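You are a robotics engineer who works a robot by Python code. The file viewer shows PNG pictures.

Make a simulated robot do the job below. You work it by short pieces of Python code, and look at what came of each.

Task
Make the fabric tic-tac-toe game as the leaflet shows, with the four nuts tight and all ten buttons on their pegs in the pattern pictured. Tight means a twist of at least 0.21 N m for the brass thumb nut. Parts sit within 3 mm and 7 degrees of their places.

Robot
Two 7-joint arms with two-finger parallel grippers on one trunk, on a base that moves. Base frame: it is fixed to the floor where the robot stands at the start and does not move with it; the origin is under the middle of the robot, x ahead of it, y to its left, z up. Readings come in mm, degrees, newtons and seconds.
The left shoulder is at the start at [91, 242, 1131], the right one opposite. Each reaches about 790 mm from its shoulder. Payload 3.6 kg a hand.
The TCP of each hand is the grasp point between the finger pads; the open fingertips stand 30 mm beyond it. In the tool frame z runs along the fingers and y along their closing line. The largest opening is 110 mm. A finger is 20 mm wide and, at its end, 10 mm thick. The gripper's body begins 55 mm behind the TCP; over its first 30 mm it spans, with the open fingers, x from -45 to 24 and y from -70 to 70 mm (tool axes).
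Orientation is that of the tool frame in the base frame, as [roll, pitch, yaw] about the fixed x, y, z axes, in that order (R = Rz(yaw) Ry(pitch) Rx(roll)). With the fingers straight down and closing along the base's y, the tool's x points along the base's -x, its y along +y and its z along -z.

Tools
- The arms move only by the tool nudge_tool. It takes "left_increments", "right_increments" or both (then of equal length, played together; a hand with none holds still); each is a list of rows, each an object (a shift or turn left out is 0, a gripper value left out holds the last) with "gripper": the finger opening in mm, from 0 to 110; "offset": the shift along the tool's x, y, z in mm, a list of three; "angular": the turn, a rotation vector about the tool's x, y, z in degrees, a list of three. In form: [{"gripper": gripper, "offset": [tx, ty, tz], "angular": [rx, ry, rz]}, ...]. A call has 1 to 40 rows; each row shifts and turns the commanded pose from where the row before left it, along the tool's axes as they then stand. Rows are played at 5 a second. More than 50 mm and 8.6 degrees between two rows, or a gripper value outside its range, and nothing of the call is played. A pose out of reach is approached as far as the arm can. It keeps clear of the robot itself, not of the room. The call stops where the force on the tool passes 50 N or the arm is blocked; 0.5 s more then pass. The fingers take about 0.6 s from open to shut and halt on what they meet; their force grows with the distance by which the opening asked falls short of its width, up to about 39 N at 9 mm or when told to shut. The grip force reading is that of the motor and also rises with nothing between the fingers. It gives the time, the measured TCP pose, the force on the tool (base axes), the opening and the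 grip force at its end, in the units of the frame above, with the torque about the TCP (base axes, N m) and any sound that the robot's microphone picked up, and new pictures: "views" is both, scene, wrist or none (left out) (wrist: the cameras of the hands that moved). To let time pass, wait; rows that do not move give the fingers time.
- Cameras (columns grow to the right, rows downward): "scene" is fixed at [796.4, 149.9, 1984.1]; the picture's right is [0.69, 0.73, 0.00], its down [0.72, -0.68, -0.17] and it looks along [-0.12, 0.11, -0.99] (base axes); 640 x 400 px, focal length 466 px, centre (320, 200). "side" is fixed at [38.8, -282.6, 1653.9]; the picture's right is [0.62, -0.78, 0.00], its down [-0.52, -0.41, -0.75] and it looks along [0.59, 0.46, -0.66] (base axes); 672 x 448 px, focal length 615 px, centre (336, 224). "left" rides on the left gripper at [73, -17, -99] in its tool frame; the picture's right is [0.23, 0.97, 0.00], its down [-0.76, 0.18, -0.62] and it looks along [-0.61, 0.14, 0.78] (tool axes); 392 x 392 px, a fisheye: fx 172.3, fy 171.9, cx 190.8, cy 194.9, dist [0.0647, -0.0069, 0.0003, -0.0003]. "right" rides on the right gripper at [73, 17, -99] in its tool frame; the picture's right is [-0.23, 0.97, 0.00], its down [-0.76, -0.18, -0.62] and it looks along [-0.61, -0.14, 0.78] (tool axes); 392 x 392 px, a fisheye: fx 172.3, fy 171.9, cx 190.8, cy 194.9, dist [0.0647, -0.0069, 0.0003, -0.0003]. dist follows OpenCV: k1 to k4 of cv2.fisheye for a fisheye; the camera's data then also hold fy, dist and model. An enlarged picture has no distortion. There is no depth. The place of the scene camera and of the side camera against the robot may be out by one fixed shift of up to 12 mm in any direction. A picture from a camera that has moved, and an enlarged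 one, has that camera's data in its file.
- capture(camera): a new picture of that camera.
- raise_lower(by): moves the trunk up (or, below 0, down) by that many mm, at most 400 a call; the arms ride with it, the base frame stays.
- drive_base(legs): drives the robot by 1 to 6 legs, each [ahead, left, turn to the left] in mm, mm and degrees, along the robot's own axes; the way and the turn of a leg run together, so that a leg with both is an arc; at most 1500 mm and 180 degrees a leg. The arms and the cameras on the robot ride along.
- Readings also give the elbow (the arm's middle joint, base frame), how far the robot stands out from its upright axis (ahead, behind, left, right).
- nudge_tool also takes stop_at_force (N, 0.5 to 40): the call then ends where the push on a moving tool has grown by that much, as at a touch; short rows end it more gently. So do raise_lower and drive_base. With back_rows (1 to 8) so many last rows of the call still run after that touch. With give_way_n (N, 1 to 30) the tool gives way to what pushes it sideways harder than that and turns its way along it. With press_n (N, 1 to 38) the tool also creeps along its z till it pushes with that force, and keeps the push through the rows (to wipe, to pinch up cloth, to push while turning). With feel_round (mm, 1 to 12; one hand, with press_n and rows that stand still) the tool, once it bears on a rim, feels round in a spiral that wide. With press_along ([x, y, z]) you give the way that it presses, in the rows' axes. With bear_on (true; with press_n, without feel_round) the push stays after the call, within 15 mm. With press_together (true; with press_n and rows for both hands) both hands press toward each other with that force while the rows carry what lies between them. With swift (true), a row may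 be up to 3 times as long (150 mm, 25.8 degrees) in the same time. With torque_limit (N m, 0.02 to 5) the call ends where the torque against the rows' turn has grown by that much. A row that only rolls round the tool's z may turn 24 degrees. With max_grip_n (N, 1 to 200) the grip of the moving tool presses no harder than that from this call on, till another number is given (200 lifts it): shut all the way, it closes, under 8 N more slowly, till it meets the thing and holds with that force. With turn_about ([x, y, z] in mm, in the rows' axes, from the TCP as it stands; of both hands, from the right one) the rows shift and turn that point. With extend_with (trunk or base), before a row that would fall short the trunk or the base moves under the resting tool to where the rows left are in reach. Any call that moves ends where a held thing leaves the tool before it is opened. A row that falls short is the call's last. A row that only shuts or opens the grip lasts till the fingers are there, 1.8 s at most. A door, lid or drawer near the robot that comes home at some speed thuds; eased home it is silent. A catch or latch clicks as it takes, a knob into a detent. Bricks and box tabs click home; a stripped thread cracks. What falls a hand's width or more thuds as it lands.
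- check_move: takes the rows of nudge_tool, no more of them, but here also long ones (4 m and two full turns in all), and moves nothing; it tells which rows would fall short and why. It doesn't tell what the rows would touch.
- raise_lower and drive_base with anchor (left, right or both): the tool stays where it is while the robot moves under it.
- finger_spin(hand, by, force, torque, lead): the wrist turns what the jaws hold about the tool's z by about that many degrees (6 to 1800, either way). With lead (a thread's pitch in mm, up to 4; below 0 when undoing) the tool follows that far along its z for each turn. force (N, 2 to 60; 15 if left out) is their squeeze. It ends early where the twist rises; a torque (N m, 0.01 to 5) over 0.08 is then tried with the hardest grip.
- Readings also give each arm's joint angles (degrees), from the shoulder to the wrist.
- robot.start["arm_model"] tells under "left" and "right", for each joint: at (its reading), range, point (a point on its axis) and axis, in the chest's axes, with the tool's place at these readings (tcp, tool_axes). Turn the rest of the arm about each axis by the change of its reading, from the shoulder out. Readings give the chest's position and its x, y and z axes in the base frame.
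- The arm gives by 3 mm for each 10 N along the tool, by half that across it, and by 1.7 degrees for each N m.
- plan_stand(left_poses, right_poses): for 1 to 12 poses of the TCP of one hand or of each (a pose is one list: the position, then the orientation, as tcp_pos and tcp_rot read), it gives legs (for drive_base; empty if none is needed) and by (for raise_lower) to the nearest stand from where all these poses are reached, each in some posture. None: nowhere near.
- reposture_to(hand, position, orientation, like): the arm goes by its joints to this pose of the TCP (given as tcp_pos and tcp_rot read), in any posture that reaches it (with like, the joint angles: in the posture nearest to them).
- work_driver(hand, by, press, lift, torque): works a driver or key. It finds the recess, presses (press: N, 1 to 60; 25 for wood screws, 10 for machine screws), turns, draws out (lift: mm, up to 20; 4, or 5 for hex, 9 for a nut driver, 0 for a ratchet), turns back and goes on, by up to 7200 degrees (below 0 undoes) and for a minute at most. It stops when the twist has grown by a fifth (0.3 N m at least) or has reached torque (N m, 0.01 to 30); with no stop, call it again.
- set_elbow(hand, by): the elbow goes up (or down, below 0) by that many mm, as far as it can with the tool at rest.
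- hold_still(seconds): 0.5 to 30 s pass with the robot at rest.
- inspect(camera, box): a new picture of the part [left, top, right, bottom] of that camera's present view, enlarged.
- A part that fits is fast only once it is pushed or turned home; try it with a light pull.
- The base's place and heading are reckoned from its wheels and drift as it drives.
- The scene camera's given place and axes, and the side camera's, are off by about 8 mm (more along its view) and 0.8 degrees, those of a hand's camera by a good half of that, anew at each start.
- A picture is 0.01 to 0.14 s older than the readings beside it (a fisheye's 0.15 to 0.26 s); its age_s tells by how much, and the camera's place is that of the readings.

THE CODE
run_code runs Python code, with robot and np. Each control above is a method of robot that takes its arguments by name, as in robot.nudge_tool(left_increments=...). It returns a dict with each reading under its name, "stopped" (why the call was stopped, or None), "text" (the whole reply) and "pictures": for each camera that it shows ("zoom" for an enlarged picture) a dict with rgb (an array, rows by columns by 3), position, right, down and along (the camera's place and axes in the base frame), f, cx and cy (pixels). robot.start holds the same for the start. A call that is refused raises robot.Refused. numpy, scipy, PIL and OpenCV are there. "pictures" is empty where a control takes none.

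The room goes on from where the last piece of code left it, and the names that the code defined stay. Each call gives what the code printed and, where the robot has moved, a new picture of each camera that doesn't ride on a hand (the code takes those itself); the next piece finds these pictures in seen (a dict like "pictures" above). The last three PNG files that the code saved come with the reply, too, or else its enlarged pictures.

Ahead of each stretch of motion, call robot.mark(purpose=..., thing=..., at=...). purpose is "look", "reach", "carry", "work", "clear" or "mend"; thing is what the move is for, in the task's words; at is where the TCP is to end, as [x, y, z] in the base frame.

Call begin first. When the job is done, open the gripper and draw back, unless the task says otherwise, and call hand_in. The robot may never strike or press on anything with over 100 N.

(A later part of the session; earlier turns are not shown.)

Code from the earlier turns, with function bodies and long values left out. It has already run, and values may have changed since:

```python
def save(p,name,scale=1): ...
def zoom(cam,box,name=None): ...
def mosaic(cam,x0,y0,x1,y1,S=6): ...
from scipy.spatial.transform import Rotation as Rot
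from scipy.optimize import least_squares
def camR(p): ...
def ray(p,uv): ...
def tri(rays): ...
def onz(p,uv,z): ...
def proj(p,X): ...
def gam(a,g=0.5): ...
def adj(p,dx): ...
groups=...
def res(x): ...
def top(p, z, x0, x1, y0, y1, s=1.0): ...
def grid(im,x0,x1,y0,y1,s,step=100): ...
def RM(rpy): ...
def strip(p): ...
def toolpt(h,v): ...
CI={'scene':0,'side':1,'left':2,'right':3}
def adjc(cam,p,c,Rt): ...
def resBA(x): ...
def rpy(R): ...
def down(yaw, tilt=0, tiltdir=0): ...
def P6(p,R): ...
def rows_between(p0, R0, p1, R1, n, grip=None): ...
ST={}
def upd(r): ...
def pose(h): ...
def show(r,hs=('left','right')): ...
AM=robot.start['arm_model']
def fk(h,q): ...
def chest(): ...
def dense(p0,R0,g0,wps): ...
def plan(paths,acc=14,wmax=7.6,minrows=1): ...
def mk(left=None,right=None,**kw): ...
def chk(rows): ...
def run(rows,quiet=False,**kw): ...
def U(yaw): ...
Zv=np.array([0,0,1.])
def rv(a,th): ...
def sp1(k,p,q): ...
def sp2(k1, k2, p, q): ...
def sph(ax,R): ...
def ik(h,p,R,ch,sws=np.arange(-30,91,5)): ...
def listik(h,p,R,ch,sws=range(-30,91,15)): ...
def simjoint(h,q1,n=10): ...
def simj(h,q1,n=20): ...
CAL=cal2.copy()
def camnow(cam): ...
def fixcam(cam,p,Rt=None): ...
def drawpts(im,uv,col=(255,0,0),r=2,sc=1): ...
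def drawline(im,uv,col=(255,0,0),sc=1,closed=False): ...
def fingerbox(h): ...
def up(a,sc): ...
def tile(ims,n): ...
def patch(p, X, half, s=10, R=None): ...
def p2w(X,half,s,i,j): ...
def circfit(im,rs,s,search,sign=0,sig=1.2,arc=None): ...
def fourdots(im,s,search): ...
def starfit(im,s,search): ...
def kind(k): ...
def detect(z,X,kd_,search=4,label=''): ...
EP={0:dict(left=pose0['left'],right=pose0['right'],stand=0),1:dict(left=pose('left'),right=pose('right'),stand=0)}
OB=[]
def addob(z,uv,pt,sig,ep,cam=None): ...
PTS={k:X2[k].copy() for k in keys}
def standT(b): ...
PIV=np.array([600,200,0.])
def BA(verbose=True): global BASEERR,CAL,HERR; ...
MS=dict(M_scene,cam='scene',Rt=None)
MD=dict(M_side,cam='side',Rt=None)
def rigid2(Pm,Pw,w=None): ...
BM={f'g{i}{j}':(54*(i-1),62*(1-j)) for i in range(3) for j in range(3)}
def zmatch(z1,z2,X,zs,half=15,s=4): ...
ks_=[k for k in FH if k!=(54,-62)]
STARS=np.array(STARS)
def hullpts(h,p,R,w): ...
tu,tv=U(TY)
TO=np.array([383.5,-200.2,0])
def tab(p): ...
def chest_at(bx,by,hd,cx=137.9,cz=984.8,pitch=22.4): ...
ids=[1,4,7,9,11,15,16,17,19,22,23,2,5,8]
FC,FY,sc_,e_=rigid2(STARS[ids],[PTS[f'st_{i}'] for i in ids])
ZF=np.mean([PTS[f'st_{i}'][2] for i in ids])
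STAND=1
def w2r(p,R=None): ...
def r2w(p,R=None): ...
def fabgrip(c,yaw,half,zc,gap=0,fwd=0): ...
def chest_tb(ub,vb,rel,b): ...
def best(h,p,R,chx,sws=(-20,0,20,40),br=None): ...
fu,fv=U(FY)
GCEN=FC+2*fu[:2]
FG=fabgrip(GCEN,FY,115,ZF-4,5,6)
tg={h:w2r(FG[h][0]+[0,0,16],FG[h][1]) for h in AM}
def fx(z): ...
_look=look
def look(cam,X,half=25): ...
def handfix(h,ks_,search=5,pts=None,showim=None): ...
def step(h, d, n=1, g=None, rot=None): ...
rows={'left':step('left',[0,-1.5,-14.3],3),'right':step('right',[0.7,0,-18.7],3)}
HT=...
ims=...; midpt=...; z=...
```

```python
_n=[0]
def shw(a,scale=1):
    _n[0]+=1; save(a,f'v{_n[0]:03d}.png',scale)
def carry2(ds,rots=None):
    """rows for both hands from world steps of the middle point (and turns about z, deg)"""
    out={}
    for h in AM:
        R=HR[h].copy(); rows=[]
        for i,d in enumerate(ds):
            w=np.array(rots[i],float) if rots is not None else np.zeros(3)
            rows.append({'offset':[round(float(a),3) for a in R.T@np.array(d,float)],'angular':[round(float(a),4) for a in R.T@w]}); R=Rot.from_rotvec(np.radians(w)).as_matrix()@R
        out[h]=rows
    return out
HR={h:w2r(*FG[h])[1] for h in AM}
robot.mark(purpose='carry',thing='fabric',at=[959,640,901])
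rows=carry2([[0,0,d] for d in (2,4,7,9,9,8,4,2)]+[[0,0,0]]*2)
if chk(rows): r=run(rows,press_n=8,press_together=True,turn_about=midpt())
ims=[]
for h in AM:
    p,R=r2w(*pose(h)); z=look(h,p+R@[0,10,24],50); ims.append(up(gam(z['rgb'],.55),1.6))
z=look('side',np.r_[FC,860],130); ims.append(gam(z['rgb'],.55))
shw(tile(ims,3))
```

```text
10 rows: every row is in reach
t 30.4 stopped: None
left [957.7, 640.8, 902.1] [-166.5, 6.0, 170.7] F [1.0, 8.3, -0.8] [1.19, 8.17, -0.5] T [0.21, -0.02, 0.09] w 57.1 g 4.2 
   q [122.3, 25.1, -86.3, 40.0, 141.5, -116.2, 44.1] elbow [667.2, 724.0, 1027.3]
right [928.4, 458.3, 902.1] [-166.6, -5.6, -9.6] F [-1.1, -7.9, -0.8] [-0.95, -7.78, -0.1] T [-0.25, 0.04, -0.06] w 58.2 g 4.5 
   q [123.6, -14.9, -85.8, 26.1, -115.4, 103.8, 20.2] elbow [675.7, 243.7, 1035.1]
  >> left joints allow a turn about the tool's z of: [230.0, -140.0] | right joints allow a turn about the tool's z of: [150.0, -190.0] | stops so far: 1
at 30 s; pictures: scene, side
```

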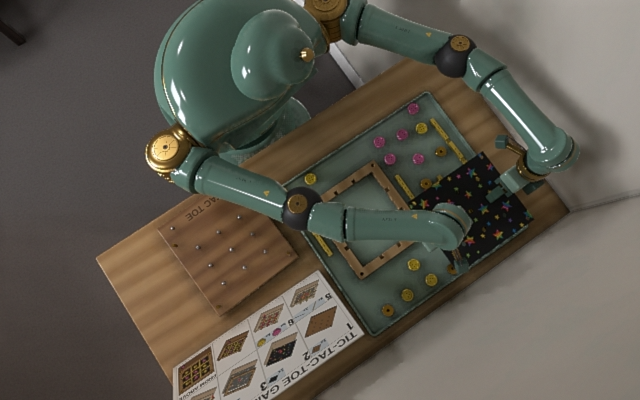

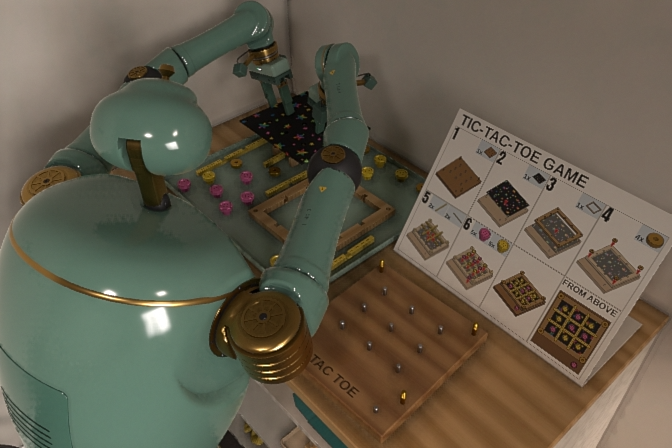

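View /workdir/runs/start0/v001.png

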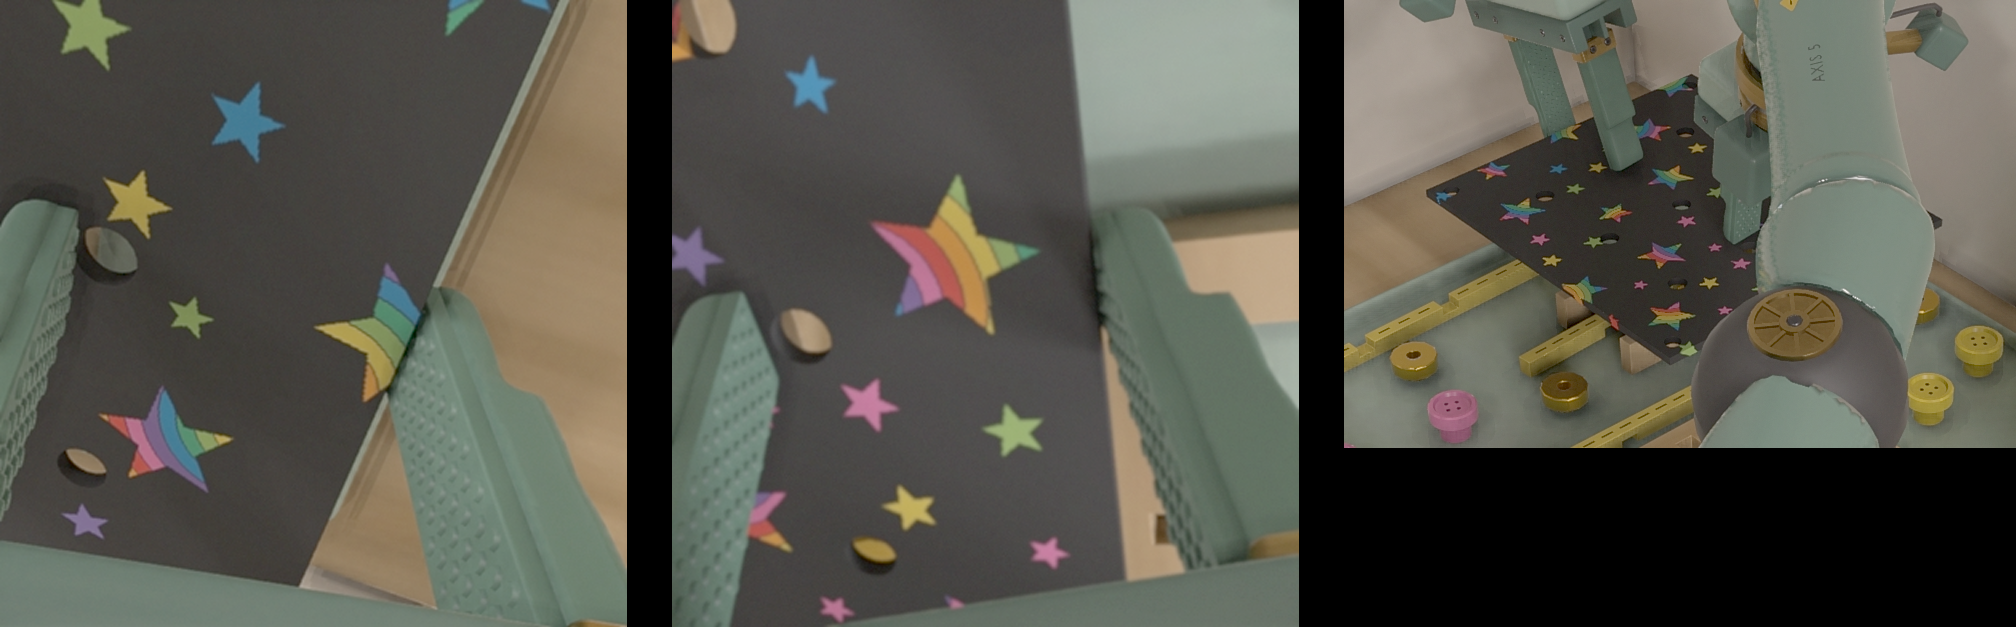

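```python
def fabpose(obs,p0,R0,search=5,showim=False):
    """obs: cam -> star ids; gives the fabric's top-face pose (world) as those cameras see it"""
    ds=[];rays=[];P=[]
    for cam,l in obs.items():
        for i in l:
            X=p0+R0@np.r_[STARS[i],0]; d=detect(look(cam,X,20),X,'star',search,str(i)); ds.append(d)
            if 2.4<d['r']<4.6: rays.append(ray(fx(d['z']),d['uv'])); P.append(np.r_[STARS[i],0])
    def f(x):
        R=Rot.from_rotvec(np.radians(x[3:])).as_matrix()@R0
        return np.r_[np.concatenate([np.cross(p0+x[:3]+R@q-o,d) for q,(o,d) in zip(P,rays)])/.15,x[:3]/30,x[3:]/10]
    s=least_squares(f,np.zeros(6),loss='soft_l1',f_scale=2); R=Rot.from_rotvec(np.radians(s.x[3:])).as_matrix()@R0
    print(list(obs),'fabric',p0+s.x[:3],rpy(R),'res',np.round(np.linalg.norm(s.fun[:-6].reshape(-1,3),axis=1)*.15,2))
    if showim: shw(tile([d['im'] for d in ds],7))
    return p0+s.x[:3],R
# refine the star model with the adjusted points
RF=rv(Zv,np.radians(FY))
for i in ids: STARS[i]=(RF.T@(PTS[f'st_{i}']-np.r_[FC,ZF]))[:2]
LS=[16,17,22,23,11,19,21,18,10]; RS=[1,4,7,9,15,0,3,2,5]
p0=np.r_[FC,ZF+45]; INH={}
for h,l in (('left',LS),('right',RS)):
    p,R=fabpose({h:l},p0,RF); ph,Rh=r2w(*pose(h)); INH[h]=(Rh.T@(p-ph),Rh.T@R)
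    e=p+R@np.array([2,115*(1 if h=='left' else -1),-4]); print(h,'edge in tool',Rh.T@(e-ph))
b=np.array(ST['robot x, y, heading']); tgt=TO-330*tu+340*tv; d=rv(Zv,-np.radians(b[2]))@(tgt-np.r_[b[:2],0]); print(tab(np.r_[b[:2],0]),tgt,d)
```

```text
['left'] fabric [942.63 544.75 876.08] [-0.14 -0.13 -9.43] res [0.07 0.02 0.08 0.07 0.03 0.06 0.13 0.09 0.14]
left edge in tool [-0.73 27.62 24.77]
['right'] fabric [943.42 544.9  875.2 ] [-0.08 -0.19 -9.47] res [0.03 0.02 0.09 0.03 0.05 0.14 0.07 0.06 0.03]
right edge in tool [ 0.82 30.31 24.6 ]
[-243.69  529.12    0.  ] [113.67 189.27   0.  ] [-121.79 -168.48    0.  ]
at 30 s; pictures: 281_zoom.png, 282_zoom.png, 283_zoom.png
```

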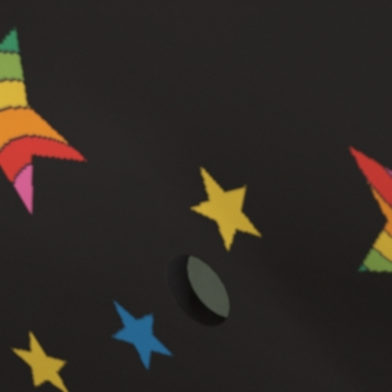

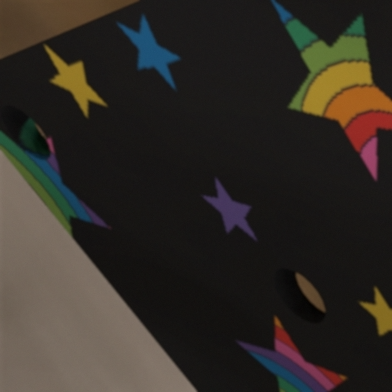

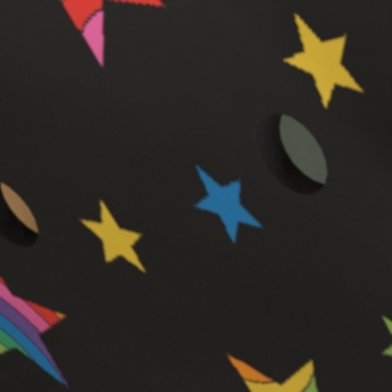

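```python
robot.mark(purpose='carry',thing='fabric',at=[841,469,902])
r=upd(robot.drive_base(legs=[[-122,-168,0]])); show(r); print(r['robot x, y, heading'])
ims=[robot.capture(camera=h)['pictures'][h]['rgb'] for h in AM]; shw(np.hstack(ims),2)
```

```text
t 38.4 stopped: None
left [841.8, 462.2, 901.2] [-166.5, 6.0, 170.8] F [1.3, 7.4, -0.2]  T [0.21, -0.04, 0.09] w 57.1 g 3.8 
   q [122.3, 25.0, -86.2, 39.7, 141.5, -116.3, 43.9] elbow [550.7, 547.7, 1029.8]
right [812.3, 281.0, 901.8] [-166.6, -5.6, -9.5] F [-2.1, -8.8, -0.8]  T [-0.25, 0.06, -0.07] w 58.2 g 3.7 
   q [123.6, -14.9, -85.8, 26.1, -115.4, 103.8, 20.2] elbow [561.5, 64.9, 1036.5]
  >> stops so far: 1
[115.7, 179.5, 2.0]
at 39 s; pictures: scene, side, v002.png
```

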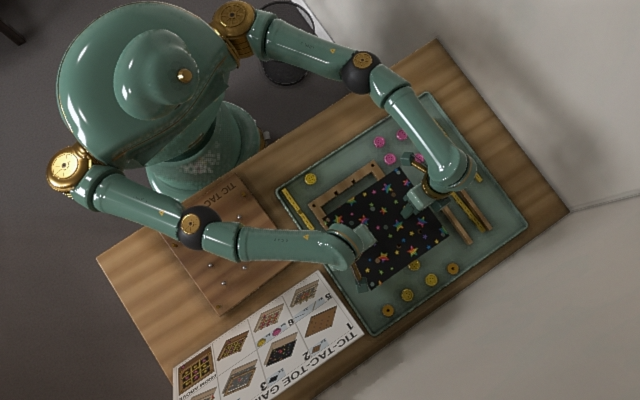

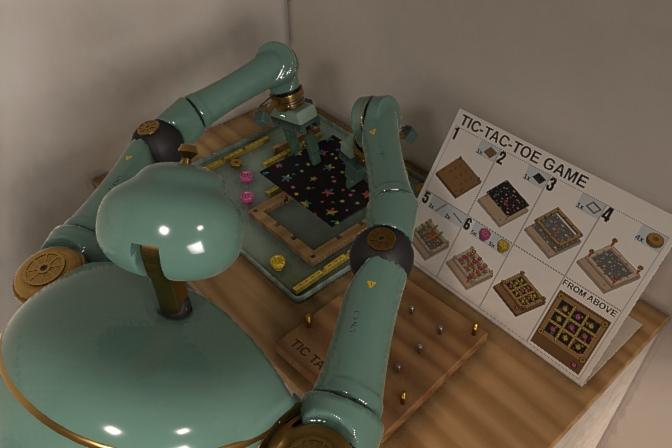

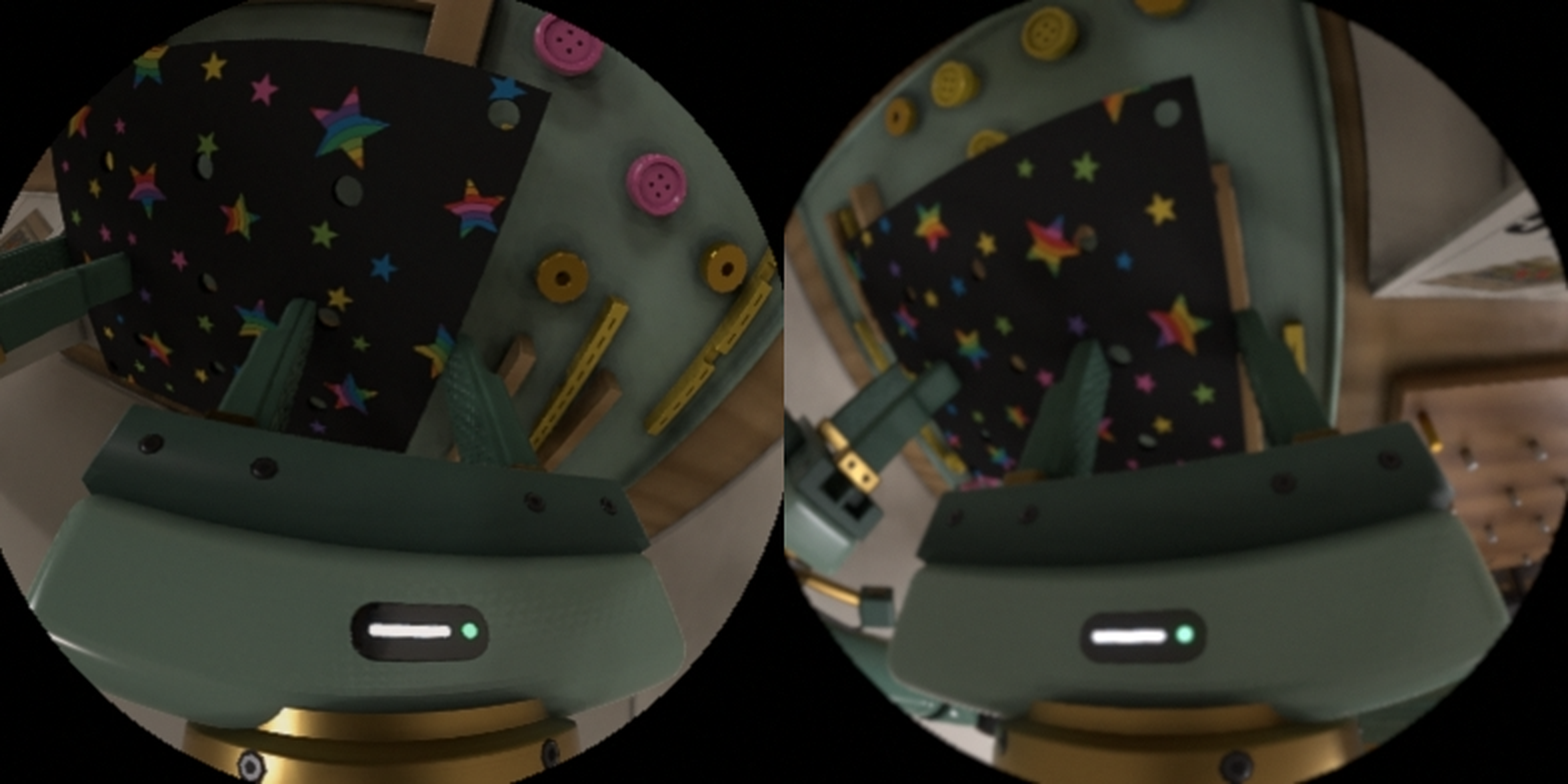

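```python
BASEERR=np.vstack([BASEERR,BASEERR[-1]]); STAND=2
EP[3]=dict(left=pose('left'),right=pose('right'),stand=2); D3={}
z=look('scene',PTS['N4'],20); d=detect(z,PTS['N4'],'nut',6,'N4'); PTS['N4']=d['W']; D3['scene','N4']=d
z=look('scene',PTS['N3'],20); d=detect(z,PTS['N3'],'nut',6,'N3'); PTS['N3']=d['W']; D3['scene','N3']=d
for cam,l in {'left':['P4','P5','N1','N2'],'right':['Y4','Y5','N4']}.items():
    for k in l: D3[cam,k]=detect(look(cam,PTS[k],26),PTS[k],kind(k),8,k); print(cam,k,D3[cam,k]['W']-PTS[k])
shw(tile([d['im'] for d in D3.values()],5))
for (cam,k),d in D3.items(): addob(d['z'],d['uv'],k,.15 if kind(k) in('star','btn') else .3,3)
groups.append(['N1','N2','N3','N4'])
BA()
p0=np.array([826,369,876.]); FPW=fabpose({'scene':[22,23,20,8,5,6,2,11,3]},p0,RF,7)
pL_,RL_=fabpose({'left':LS},FPW[0],FPW[1]); pR_,RR_=fabpose({'right':RS},FPW[0],FPW[1])
t_,a_,sc_,e_=rigid2(list(BM.values()),[PTS[k] for k in BM]); print('board',t_,a_,sc_,PTS['s_nl'],PTS['g11']); BC,BY=t_,a_
```

```text
left P4 [-1.39 -2.68  0.  ]
left P5 [-1.64 -2.71  0.  ]
left N1 [-1.81 -2.94  0.  ]
left N2 [-1.81 -2.66  0.  ]
right Y4 [-1.83 -0.14  0.  ]
right Y5 [-1.78  0.05  0.  ]
right N4 [-2.19 -0.5   0.  ]
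rms 0.39
[[-3.79  5.16 -3.5   0.79 -0.73 -0.47]
 [ 1.08  1.98 -5.99  0.31  0.14  0.38]
 [-3.03 -0.26  0.77  0.08  0.26 -0.05]
 [ 2.59 -1.3   1.06 -0.3  -0.19 -0.19]]
base [[-2.85 -3.55 -0.08]
 [-1.46 -1.42 -0.18]]
(1, 'left') [ 0.01  0.57 -1.25 -0.    0.03 -0.07]
(1, 'right') [-0.6  -0.52  0.16 -0.06  0.01 -0.02]
(2, 'left') [ 0.34  0.09  0.14  0.    0.01 -0.03]
(2, 'right') [-0.34 -0.1   0.12  0.03  0.02  0.08]
(3, 'left') [-0.11  0.67  0.29  0.05  0.01 -0.  ]
(3, 'right') [ 0.11 -0.67  0.1  -0.02 -0.02 -0.03]
  worst right 1 ('tool', 'right', array([10. , 28.8, 30. ])) 0.61 mm
  worst right 0 s_fr 3.26 mm
  worst side 1 ('tool', 'right', array([-10. , -28.8,  30. ])) 1.03 mm
  worst side 1 ('tool', 'right', array([-10. ,  28.8,  30. ])) 0.85 mm
  worst left 1 ('tool', 'left', array([ 10.  , -28.25,  30.  ])) 0.39 mm
  worst scene 0 s_fr 0.77 mm
['scene'] fabric [827.58 368.26 873.21] [ 0.34 -0.01 -9.57] res [0.04 0.03 0.08 0.04 0.05 0.09 0.06 0.02 0.08]
['left'] fabric [828.04 366.72 875.94] [-0.05 -0.25 -9.53] res [0.08 0.01 0.07 0.09 0.05 0.05 0.13 0.09 0.13]
['right'] fabric [827.38 369.04 875.46] [ 0.08 -0.28 -9.61] res [0.04 0.01 0.1  0.03 0.06 0.13 0.07 0.07 0.03]
board [607.79  63.65] -6.222346219058943 0.9950647842577839 [528.8  176.76 854.3 ] [607.49  63.48 840.41]
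at 39 s; pictures: v003.png
```

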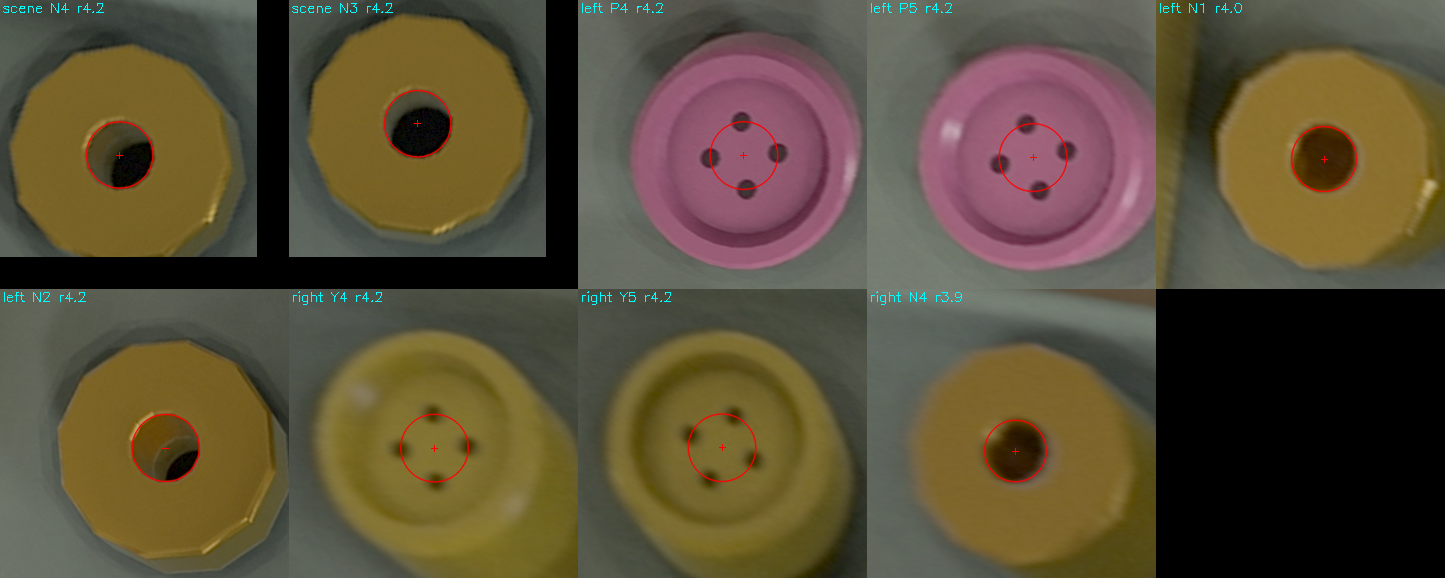

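```python
DIST=[('fh_nl','fh_nr',184),('fh_fl','fh_fr',184),('fh_nl','fh_fl',208),('fh_nr','fh_fr',208),('g00','g02',124),('g20','g22',124),('g10','g12',124),('g00','g20',108),('g02','g22',108),('g01','g21',108)]
def BA(verbose=True):
    global CAL,BASEERR,HERR
    nm=sorted({o['pt'] for o in OB if isinstance(o['pt'],str)}); ni={k:i for i,k in enumerate(nm)}
    hs=sorted({(o['ep'],o['cam']) for o in OB if o['cam'] in('left','right')}|{(o['ep'],o['pt'][1]) for o in OB if not isinstance(o['pt'],str)}); hi={k:i for i,k in enumerate(hs)}
    ns=max(e['stand'] for e in EP.values())
    for o in OB:
        if 'd' not in o: o['R0']=camR(o['p']); o['d']=np.array([(o['uv'][0]-o['p']['cx'])/o['p']['f'],(o['uv'][1]-o['p']['cy'])/o['p'].get('fy',o['p']['f']),1.]); o['d']=o['R0']@o['d']/np.linalg.norm(o['d']); a=np.cross(o['d'],o['R0'][:,1]); a/=np.linalg.norm(a); o['ab']=np.array([a,np.cross(o['d'],a)])
    def un(x): return x[:24],x[24:24+3*ns].reshape(-1,3),x[24+3*ns:24+3*ns+6*len(hs)].reshape(-1,6),x[24+3*ns+6*len(hs):].reshape(-1,3)
    def f(x):
        c,bs,he,X=un(x); Rcs=Rot.from_rotvec(np.radians(c.reshape(4,6)[:,3:])).as_matrix(); Rhe=Rot.from_rotvec(np.radians(he[:,3:])).as_matrix(); HT={}
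        for (ep,h),i in hi.items():
            p,R=EP[ep][h]; st=EP[ep]['stand']; Rb,tb=standT(bs[st-1]) if st else (np.eye(3),np.zeros(3))
            HT[ep,h]=(Rb@Rhe[i],Rb@(p+he[i,:3]-PIV)+PIV+tb,p,R)
        out=[]
        for o in OB:
            k=CI[o['cam']]
            if k<2: Rr=Rcs[k]; pos=o['p']['position']+c[6*k:6*k+3]
            else:
                Rw,pw,p,R=HT[o['ep'],o['cam']]; Rr=Rw@R@Rcs[k]@R.T; pos=pw+Rw@(o['p']['position']+R@c[6*k:6*k+3]-p)
            if isinstance(o['pt'],str): P=X[ni[o['pt']]]
            else: Rw,pw,p,R=HT[o['ep'],o['pt'][1]]; P=pw+Rw@R@o['pt'][2]
            out.append(o['ab']@Rr.T@(P-pos)/o['sig'])
        out=[np.concatenate(out)]
        for g in groups:
            z=np.array([X[ni[k],2] for k in g if k in ni]); out.append((z-z.mean())/(0.1 if g[0][0] in 'Pf' else .3))
        out.append(np.array([(np.linalg.norm(X[ni[a]]-X[ni[b]])-d)/.1 for a,b,d in DIST]))
        out+=[c/np.array([8,8,8,.5,.5,.5]*2+[2.5,2.5,2.5,.3,.3,.3]*2),(bs/np.array([15,15,1.5])).ravel(),(he/np.array([1,1,1,.1,.1,.1])).ravel()]
        return np.concatenate(out)
    x0=np.r_[CAL,np.zeros(3*ns+6*len(hs)),np.concatenate([PTS[k] for k in nm])]
    s=least_squares(f,x0,loss='soft_l1',f_scale=2,x_scale='jac',max_nfev=15); c,bs,he,X=un(s.x); CAL=c.copy(); BASEERR=np.vstack([np.zeros(3),bs]); HERR=dict(zip(hs,he))
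    for k in nm: PTS[k]=X[ni[k]].copy()
    if verbose:
        print('rms',np.sqrt(np.mean(s.fun**2)).round(2)); print(c.reshape(4,6)); print('base',bs)
        for k in hs[-8:]: print(k,HERR[k])
        e=np.linalg.norm(s.fun[:2*len(OB)].reshape(-1,2),axis=1)
        for i in np.argsort(-e)[:4]: print('  worst',OB[i]['cam'],OB[i]['ep'],OB[i]['pt'],round(e[i]*OB[i]['sig'],2),'mm')
BA()
t_,a_,sc_,e_=rigid2(list(BM.values()),[PTS[k] for k in BM]); print('board',t_,a_,sc_,PTS['s_nl'],PTS['g11']); BC,BY=t_,a_
# star model again, from the first mosaics, about the holes
ZF=np.mean([PTS[f'st_{i}'][2] for i in ids]); hw=[]
for a,b in ks_:
    X=np.r_[FC,ZF]+RF@[a,b,0]; im=patch(fx(MD),X,14,8); s_,i,j,r_=circfit(im,[4.8 if abs(a)>60 else 5.55],8,3,0,1.5); hw.append(p2w(X,14,8,i,j))
FC,FY,sc_,e_=rigid2(ks_,hw); RF=rv(Zv,np.radians(FY)); print('fabric',FC,FY,sc_,ZF,abs(e_).max())
for i in range(24):
    X=np.r_[FC,ZF]+RF@np.r_[STARS[i],0]; w=np.mean([detect(M,X,'star',2)['W'] for M in(MS,MD)],0); STARS[i]=(RF.T@(w-np.r_[FC,ZF]))[:2]
FPW=fabpose({'scene':[22,23,20,8,5,6,2,11,3],'side':[22,23,21,11,17,16,19]},p0,RF,7)
pL_,RL_=fabpose({'left':LS},FPW[0],FPW[1]); pR_,RR_=fabpose({'right':RS},FPW[0],FPW[1])
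print('board z',zmatch(MS,MD,(482,130),np.arange(815,830,.25)))
```

```text
rms 0.43
[[-3.74  5.16 -2.99  0.79 -0.74 -0.47]
 [ 0.91  1.84 -5.83  0.31  0.13  0.38]
 [-3.05 -0.27  0.73  0.08  0.28 -0.02]
 [ 2.51 -1.18  1.13 -0.29 -0.2  -0.17]]
base [[-0.97 -1.89 -0.02]
 [-0.52 -0.93 -0.07]]
(0, 'left') [ 0.95  0.    0.04 -0.04 -0.03  0.11]
(0, 'right') [ 0.11  0.15  0.25  0.01 -0.02  0.02]
(1, 'left') [ 0.03  0.66 -1.28  0.01  0.03 -0.04]
(1, 'right') [-0.53 -0.64  0.14 -0.05  0.   -0.01]
(2, 'left') [-0.95 -1.62  0.14  0.    0.01 -0.05]
(2, 'right') [-1.62 -1.9   0.24  0.    0.03  0.05]
(3, 'left') [-0.33  0.05  0.38  0.01  0.01 -0.02]
(3, 'right') [-0.14 -1.73  0.02  0.01 -0.01 -0.02]
  worst right 1 ('tool', 'right', array([10. , 28.8, 30. ])) 0.68 mm
  worst side 1 ('tool', 'right', array([-10. , -28.8,  30. ])) 1.12 mm
  worst right 0 s_fr 3.23 mm
  worst side 1 ('tool', 'right', array([-10. ,  28.8,  30. ])) 0.77 mm
board [607.77  63.59] -6.224563600518514 0.9965110711505726 [528.77 176.75 854.27] [607.49  63.44 840.33]
fabric [942.15 545.83] -9.589785121355904 0.998567677110207 831.8521322652477 0.23991507661628475
['scene', 'side'] fabric [827.62 367.55 876.79] [ 0.   -0.06 -9.55] res [0.05 0.06 0.04 0.02 0.03 0.01 0.03 0.05 0.06 0.02 0.04 0.06 0.03 0.04 0.04 0.02]
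['left'] fabric [828.44 367.75 876.2 ] [-0.07 -0.26 -9.46] res [0.01 0.03 0.04 0.02 0.03 0.01 0.05 0.06 0.03]
['right'] fabric [828.08 369.65 875.65] [ 0.08 -0.21 -9.51] res [0.03 0.05 0.04 0.05 0.02 0.02 0.04 0.02 0.03]
board z (np.float64(824.0), np.float64(0.94))
at 39 s; pictures: 357_zoom.png, 358_zoom.png, 359_zoom.png
```

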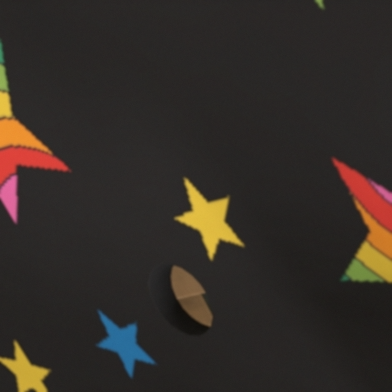

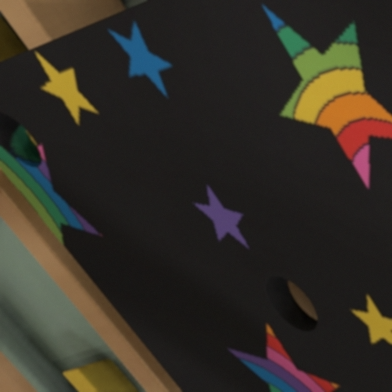

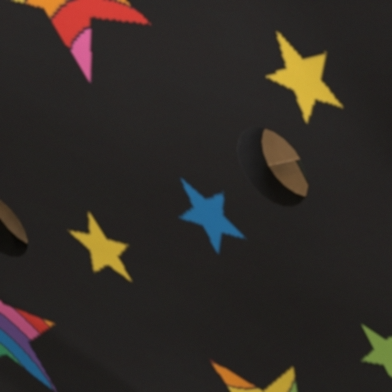

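```python
def untab(u_,v_,z): return TO+u_*tu+v_*tv+z*Zv
def carry_path(p0,yaw0,wps,**kw):
    # rows for both hands (turn_about the middle) from a path of the fabric's centre
    rr=plan({'x':(p0,rv(Zv,np.radians(yaw0)),None,wps)},**kw)['x']; R=rv(Zv,np.radians(yaw0)); ds=[];ro=[]
    for row in rr:
        ds.append(R@row['offset']); ro.append(R@row['angular']); R=R@Rot.from_rotvec(np.radians(row['angular'])).as_matrix()
    return ds,ro
for h in AM: HR[h]=pose(h)[1]
y0=rpy(FPW[1])[2]; Rzd=lambda a: rv(Zv,np.radians(a))
ds,ro=carry_path(FPW[0],y0,[dict(p=untab(215,600,878),R=Rzd(y0+1),v=24,r=80),dict(p=np.r_[BC,877],R=Rzd(BY),v=24,r=12),dict(p=np.r_[BC,866.5],v=8)],acc=5)
rows=carry2(ds+[[0,0,0]]*2,ro+[[0,0,0]]*2)
ch=chest()
for h in AM:
    p,R=pose(h); pm=(pose('left')[0]+pose('right')[0])/2; Rz=Rzd(BY-y0); print(h); listik(h,pm+np.sum(ds,0)+Rz@(p-pm),Rz@R,ch,range(-20,61,20))
chk(rows)
```

```text
left
  sw -20 [ 107.   10.  -66.  102.  129. -124.  125.] margin 33 j 2 elbow [570. 468. 957.]
  sw -20 [ 107.   10.  -66.  102. -138.  124. -142.] margin 26 j 5 elbow [570. 468. 957.]
  sw 0 [ 122.   14.  -82.  102.  128. -101.  112.] margin 36 j 5 elbow [ 562.  488. 1029.]
  sw 0 [ 122.   14.  -82.  102. -114.  101. -130.] margin 37 j 2 elbow [ 562.  488. 1029.]
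  sw 20 [137.  14. -99. 102. 133. -81. 100.] margin 31 j 5 elbow [ 541.  487. 1100.]
  sw 20 [ 137.   14.  -99.  102.  -93.   81. -126.] margin 33 j 1 elbow [ 541.  487. 1100.]
  sw 40 [ 152.   10. -115.  102.  143.  -63.   86.] margin 18 j 1 elbow [ 508.  464. 1163.]
  sw 40 [ 152.   10. -115.  102.  -71.   63. -128.] margin 18 j 1 elbow [ 508.  464. 1163.]
  sw 60 [ 165.    1. -130.  102.  162.  -50.   66.] margin 2 j 5 elbow [ 467.  422. 1210.]
  sw 60 [ 165.    1. -130.  102.  -44.   50. -140.] margin 5 j 1 elbow [ 467.  422. 1210.]
right
  sw -20 [  99.   59.  -52.  128.  142. -125.  -60.] margin 16 j 4 elbow [ 465. -302.  949.]
  sw -20 [  99.   59.  -52.  128. -126.  125.   32.] margin 16 j 4 elbow [ 465. -302.  949.]
  sw 0 [134.  64. -93. 128. 136. -99. -77.] margin 16 j 4 elbow [ 437. -316. 1032.]
  sw 0 [ 134.   64.  -93.  128. -104.   99.   42.] margin 16 j 4 elbow [ 437. -316. 1032.]
  sw 0 [-46. 116.  87. 128. 136. -99. -77.] margin 16 j 4 elbow [ 437. -316. 1032.]
  sw 0 [ -46.  116.   87.  128. -104.   99.   42.] margin 16 j 4 elbow [ 437. -316. 1032.]
  sw 20 [ 167.   57. -132.  128.  137.  -77.  -93.] margin 3 j 1 elbow [ 410. -300. 1115.]
  sw 20 [ 167.   57. -132.  128.  -86.   77.   44.] margin 3 j 1 elbow [ 410. -300. 1115.]
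  sw 20 [-13. 123.  48. 128. 137. -77. -93.] margin 16 j 4 elbow [ 410. -300. 1115.]
  sw 20 [-13. 123.  48. 128. -86.  77.  44.] margin 16 j 4 elbow [ 410. -300. 1115.]
  sw 40 [   3.  137.   25.  128.  145.  -58. -111.] margin 10 j 2 elbow [ 387. -254. 1188.]
  sw 40 [  3. 137.  25. 128. -66.  58.  38.] margin 10 j 2 elbow [ 387. -254. 1188.]
25 rows: every row is in reach
at 39 s; pictures: scene, side
```

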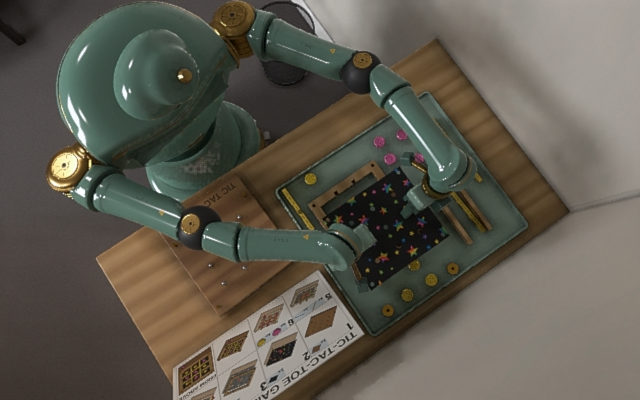

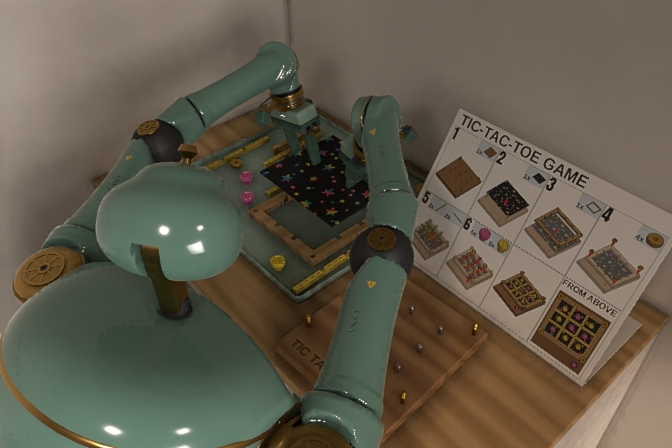

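```python
HR={'left':RM([-166.08,5.95,170.7]),'right':RM([-166.03,-5.7,-9.25])}
rows=carry2(ds+[[0,0,0]]*2,ro+[[0,0,0]]*2)
robot.mark(purpose='carry',thing='fabric',at=[620,155,892])
r=run(rows,press_n=10,press_together=True,turn_about=midpt())
HR={h:Rzd(BY-y0)@HR[h] for h in AM}
p0=np.r_[BC,866.5]; R0=Rzd(BY)
pL_,RL_=fabpose({'left':LS},p0,R0,7); pR_,RR_=fabpose({'right':RS},p0,R0,7)
ims=[robot.capture(camera=h)['pictures'][h]['rgb'] for h in AM]; shw(np.hstack(ims),2)
```

```text
t 44.0 stopped: None
left [613.4, 128.7, 891.5] [-166.2, 6.1, 174.2] F [-0.2, -0.8, -0.5] [-0.18, -0.25, -0.09] T [-0.02, 0.0, 0.01] w 56.3 g 0.0 
   q [130.8, 9.6, -91.3, 99.4, 130.1, -88.4, 107.3] elbow [556.0, 462.0, 1073.3]
right [600.7, 6.4, 891.4] [-166.0, -5.9, -5.9] F [0.0, 0.1, -0.1] [-0.1, 0.2, 0.53] T [-0.02, 0.03, 0.0] w 57.0 g 0.0 
   q [119.8, 58.5, -77.0, 128.2, -111.8, 106.2, 44.8] elbow [471.8, -299.2, 1007.6]
  >> left joints allow a turn about the tool's z of: [320.0, -100.0] | right joints allow a turn about the tool's z of: [160.0, -220.0] | stops so far: 1
Traceback (most recent call last):
  File "code44", line 8, in <module>
    pL_,RL_=fabpose({'left':LS},p0,R0,7); pR_,RR_=fabpose({'right':RS},p0,R0,7)
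            ~~~~~~~^^^^^^^^^^^^^^^^^^^^^
  File "code39", line 12, in fabpose
    s=least_squares(f,np.zeros(6),loss='soft_l1',f_scale=2); R=Rot.from_rotvec(np.radians(s.x[3:])).as_matrix()@R0
  File "code39", line 11, in f
    return np.r_[np.concatenate([np.cross(p0+x[:3]+R@q-o,d) for q,(o,d) in zip(P,rays)])/.15,x[:3]/30,x[3:]/10]
                 ~~~~~~~~~~~~~~^^^^^^^^^^^^^^^^^^^^^^^^^^^^^^^^^^^^^^^^^^^^^^^^^^^^^^^^^
ValueError: need at least one array to concatenate
at 44 s; pictures: scene, side, 370_zoom.png, 371_zoom.png, 372_zoom.png
```

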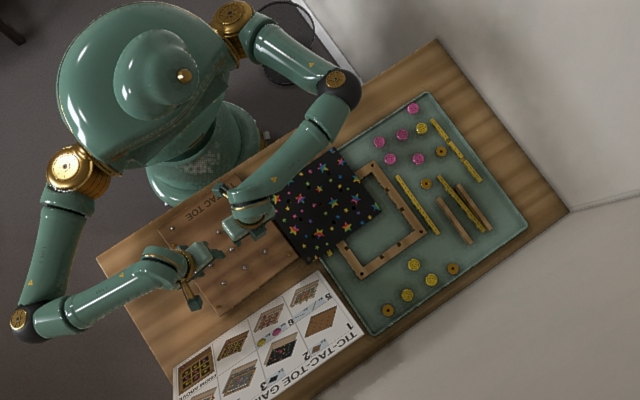

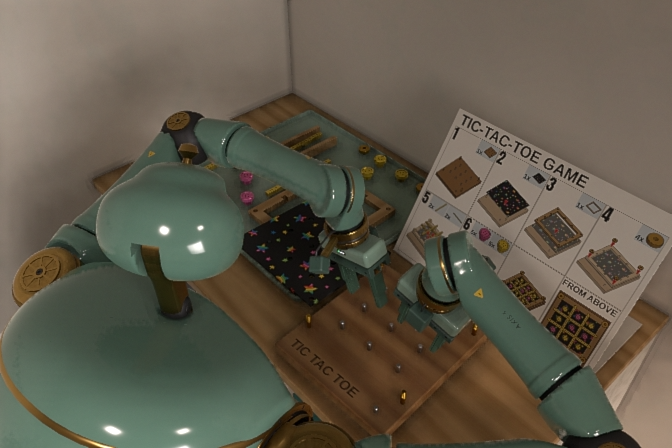

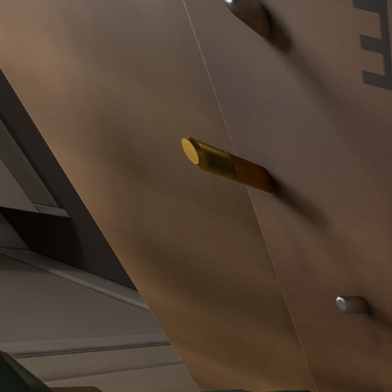

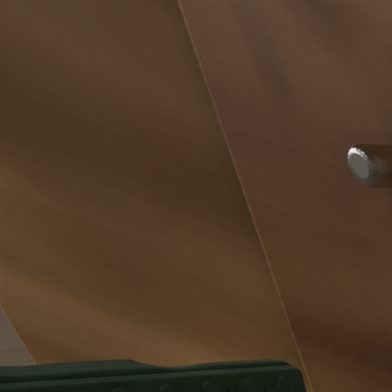

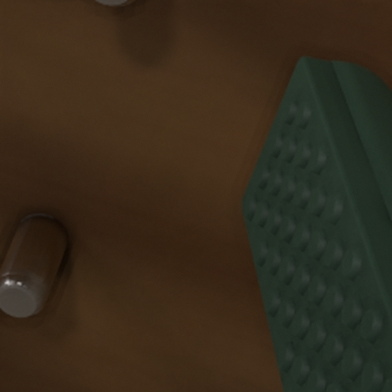

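```python
print(r['text'])
MS2=dict(mosaic('scene',255,110,500,340),cam='scene',Rt=None); MD2=dict(mosaic('side',215,160,420,345),cam='side',Rt=None)
shw(gam(MS2['rgb'],.6)); shw(gam(MD2['rgb'],.6))
ims=[robot.capture(camera=h)['pictures'][h]['rgb'] for h in AM]; shw(gam(np.hstack(ims),.7),2)
```

```text
t: 44.0
left_tcp_pos: [613.4, 128.7, 891.5]
left_tcp_rot: [-166.2, 6.1, 174.2]
left_contact_force: [-0.2, -0.8, -0.5]
left_mean force: [-0.18, -0.25, -0.09]
left_wrist_torque: [-0.02, 0.0, 0.01]
left_gripper_width: 56.3
left_grasp_force: 0.0
left_joint angles: [130.8, 9.6, -91.3, 99.4, 130.1, -88.4, 107.3]
left_elbow: [556.0, 462.0, 1073.3]
right_tcp_pos: [600.7, 6.4, 891.4]
right_tcp_rot: [-166.0, -5.9, -5.9]
right_contact_force: [0.0, 0.1, -0.1]
right_mean force: [-0.1, 0.2, 0.53]
right_wrist_torque: [-0.02, 0.03, 0.0]
right_gripper_width: 57.0
right_grasp_force: 0.0
right_joint angles: [119.8, 58.5, -77.0, 128.2, -111.8, 106.2, 44.8]
right_elbow: [471.8, -299.2, 1007.6]
left joints allow a turn about the tool's z of: [320.0, -100.0]
right joints allow a turn about the tool's z of: [160.0, -220.0]
trunk travel left (down, up): [-96.0, 667.0]
robot x, y, heading: [115.8, 179.6, 2.0]
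stands out: [564.0, 288.0, 315.0, 559.0]
chest position: [249.7, 187.4, 982.2]
chest axes: [[0.9228, 0.032, -0.384], [-0.0346, 0.9994, 0.0002], [0.3838, 0.0131, 0.9233]]
stops so far: 1
at 44 s; pictures: v004.png, v005.png, v006.png
```

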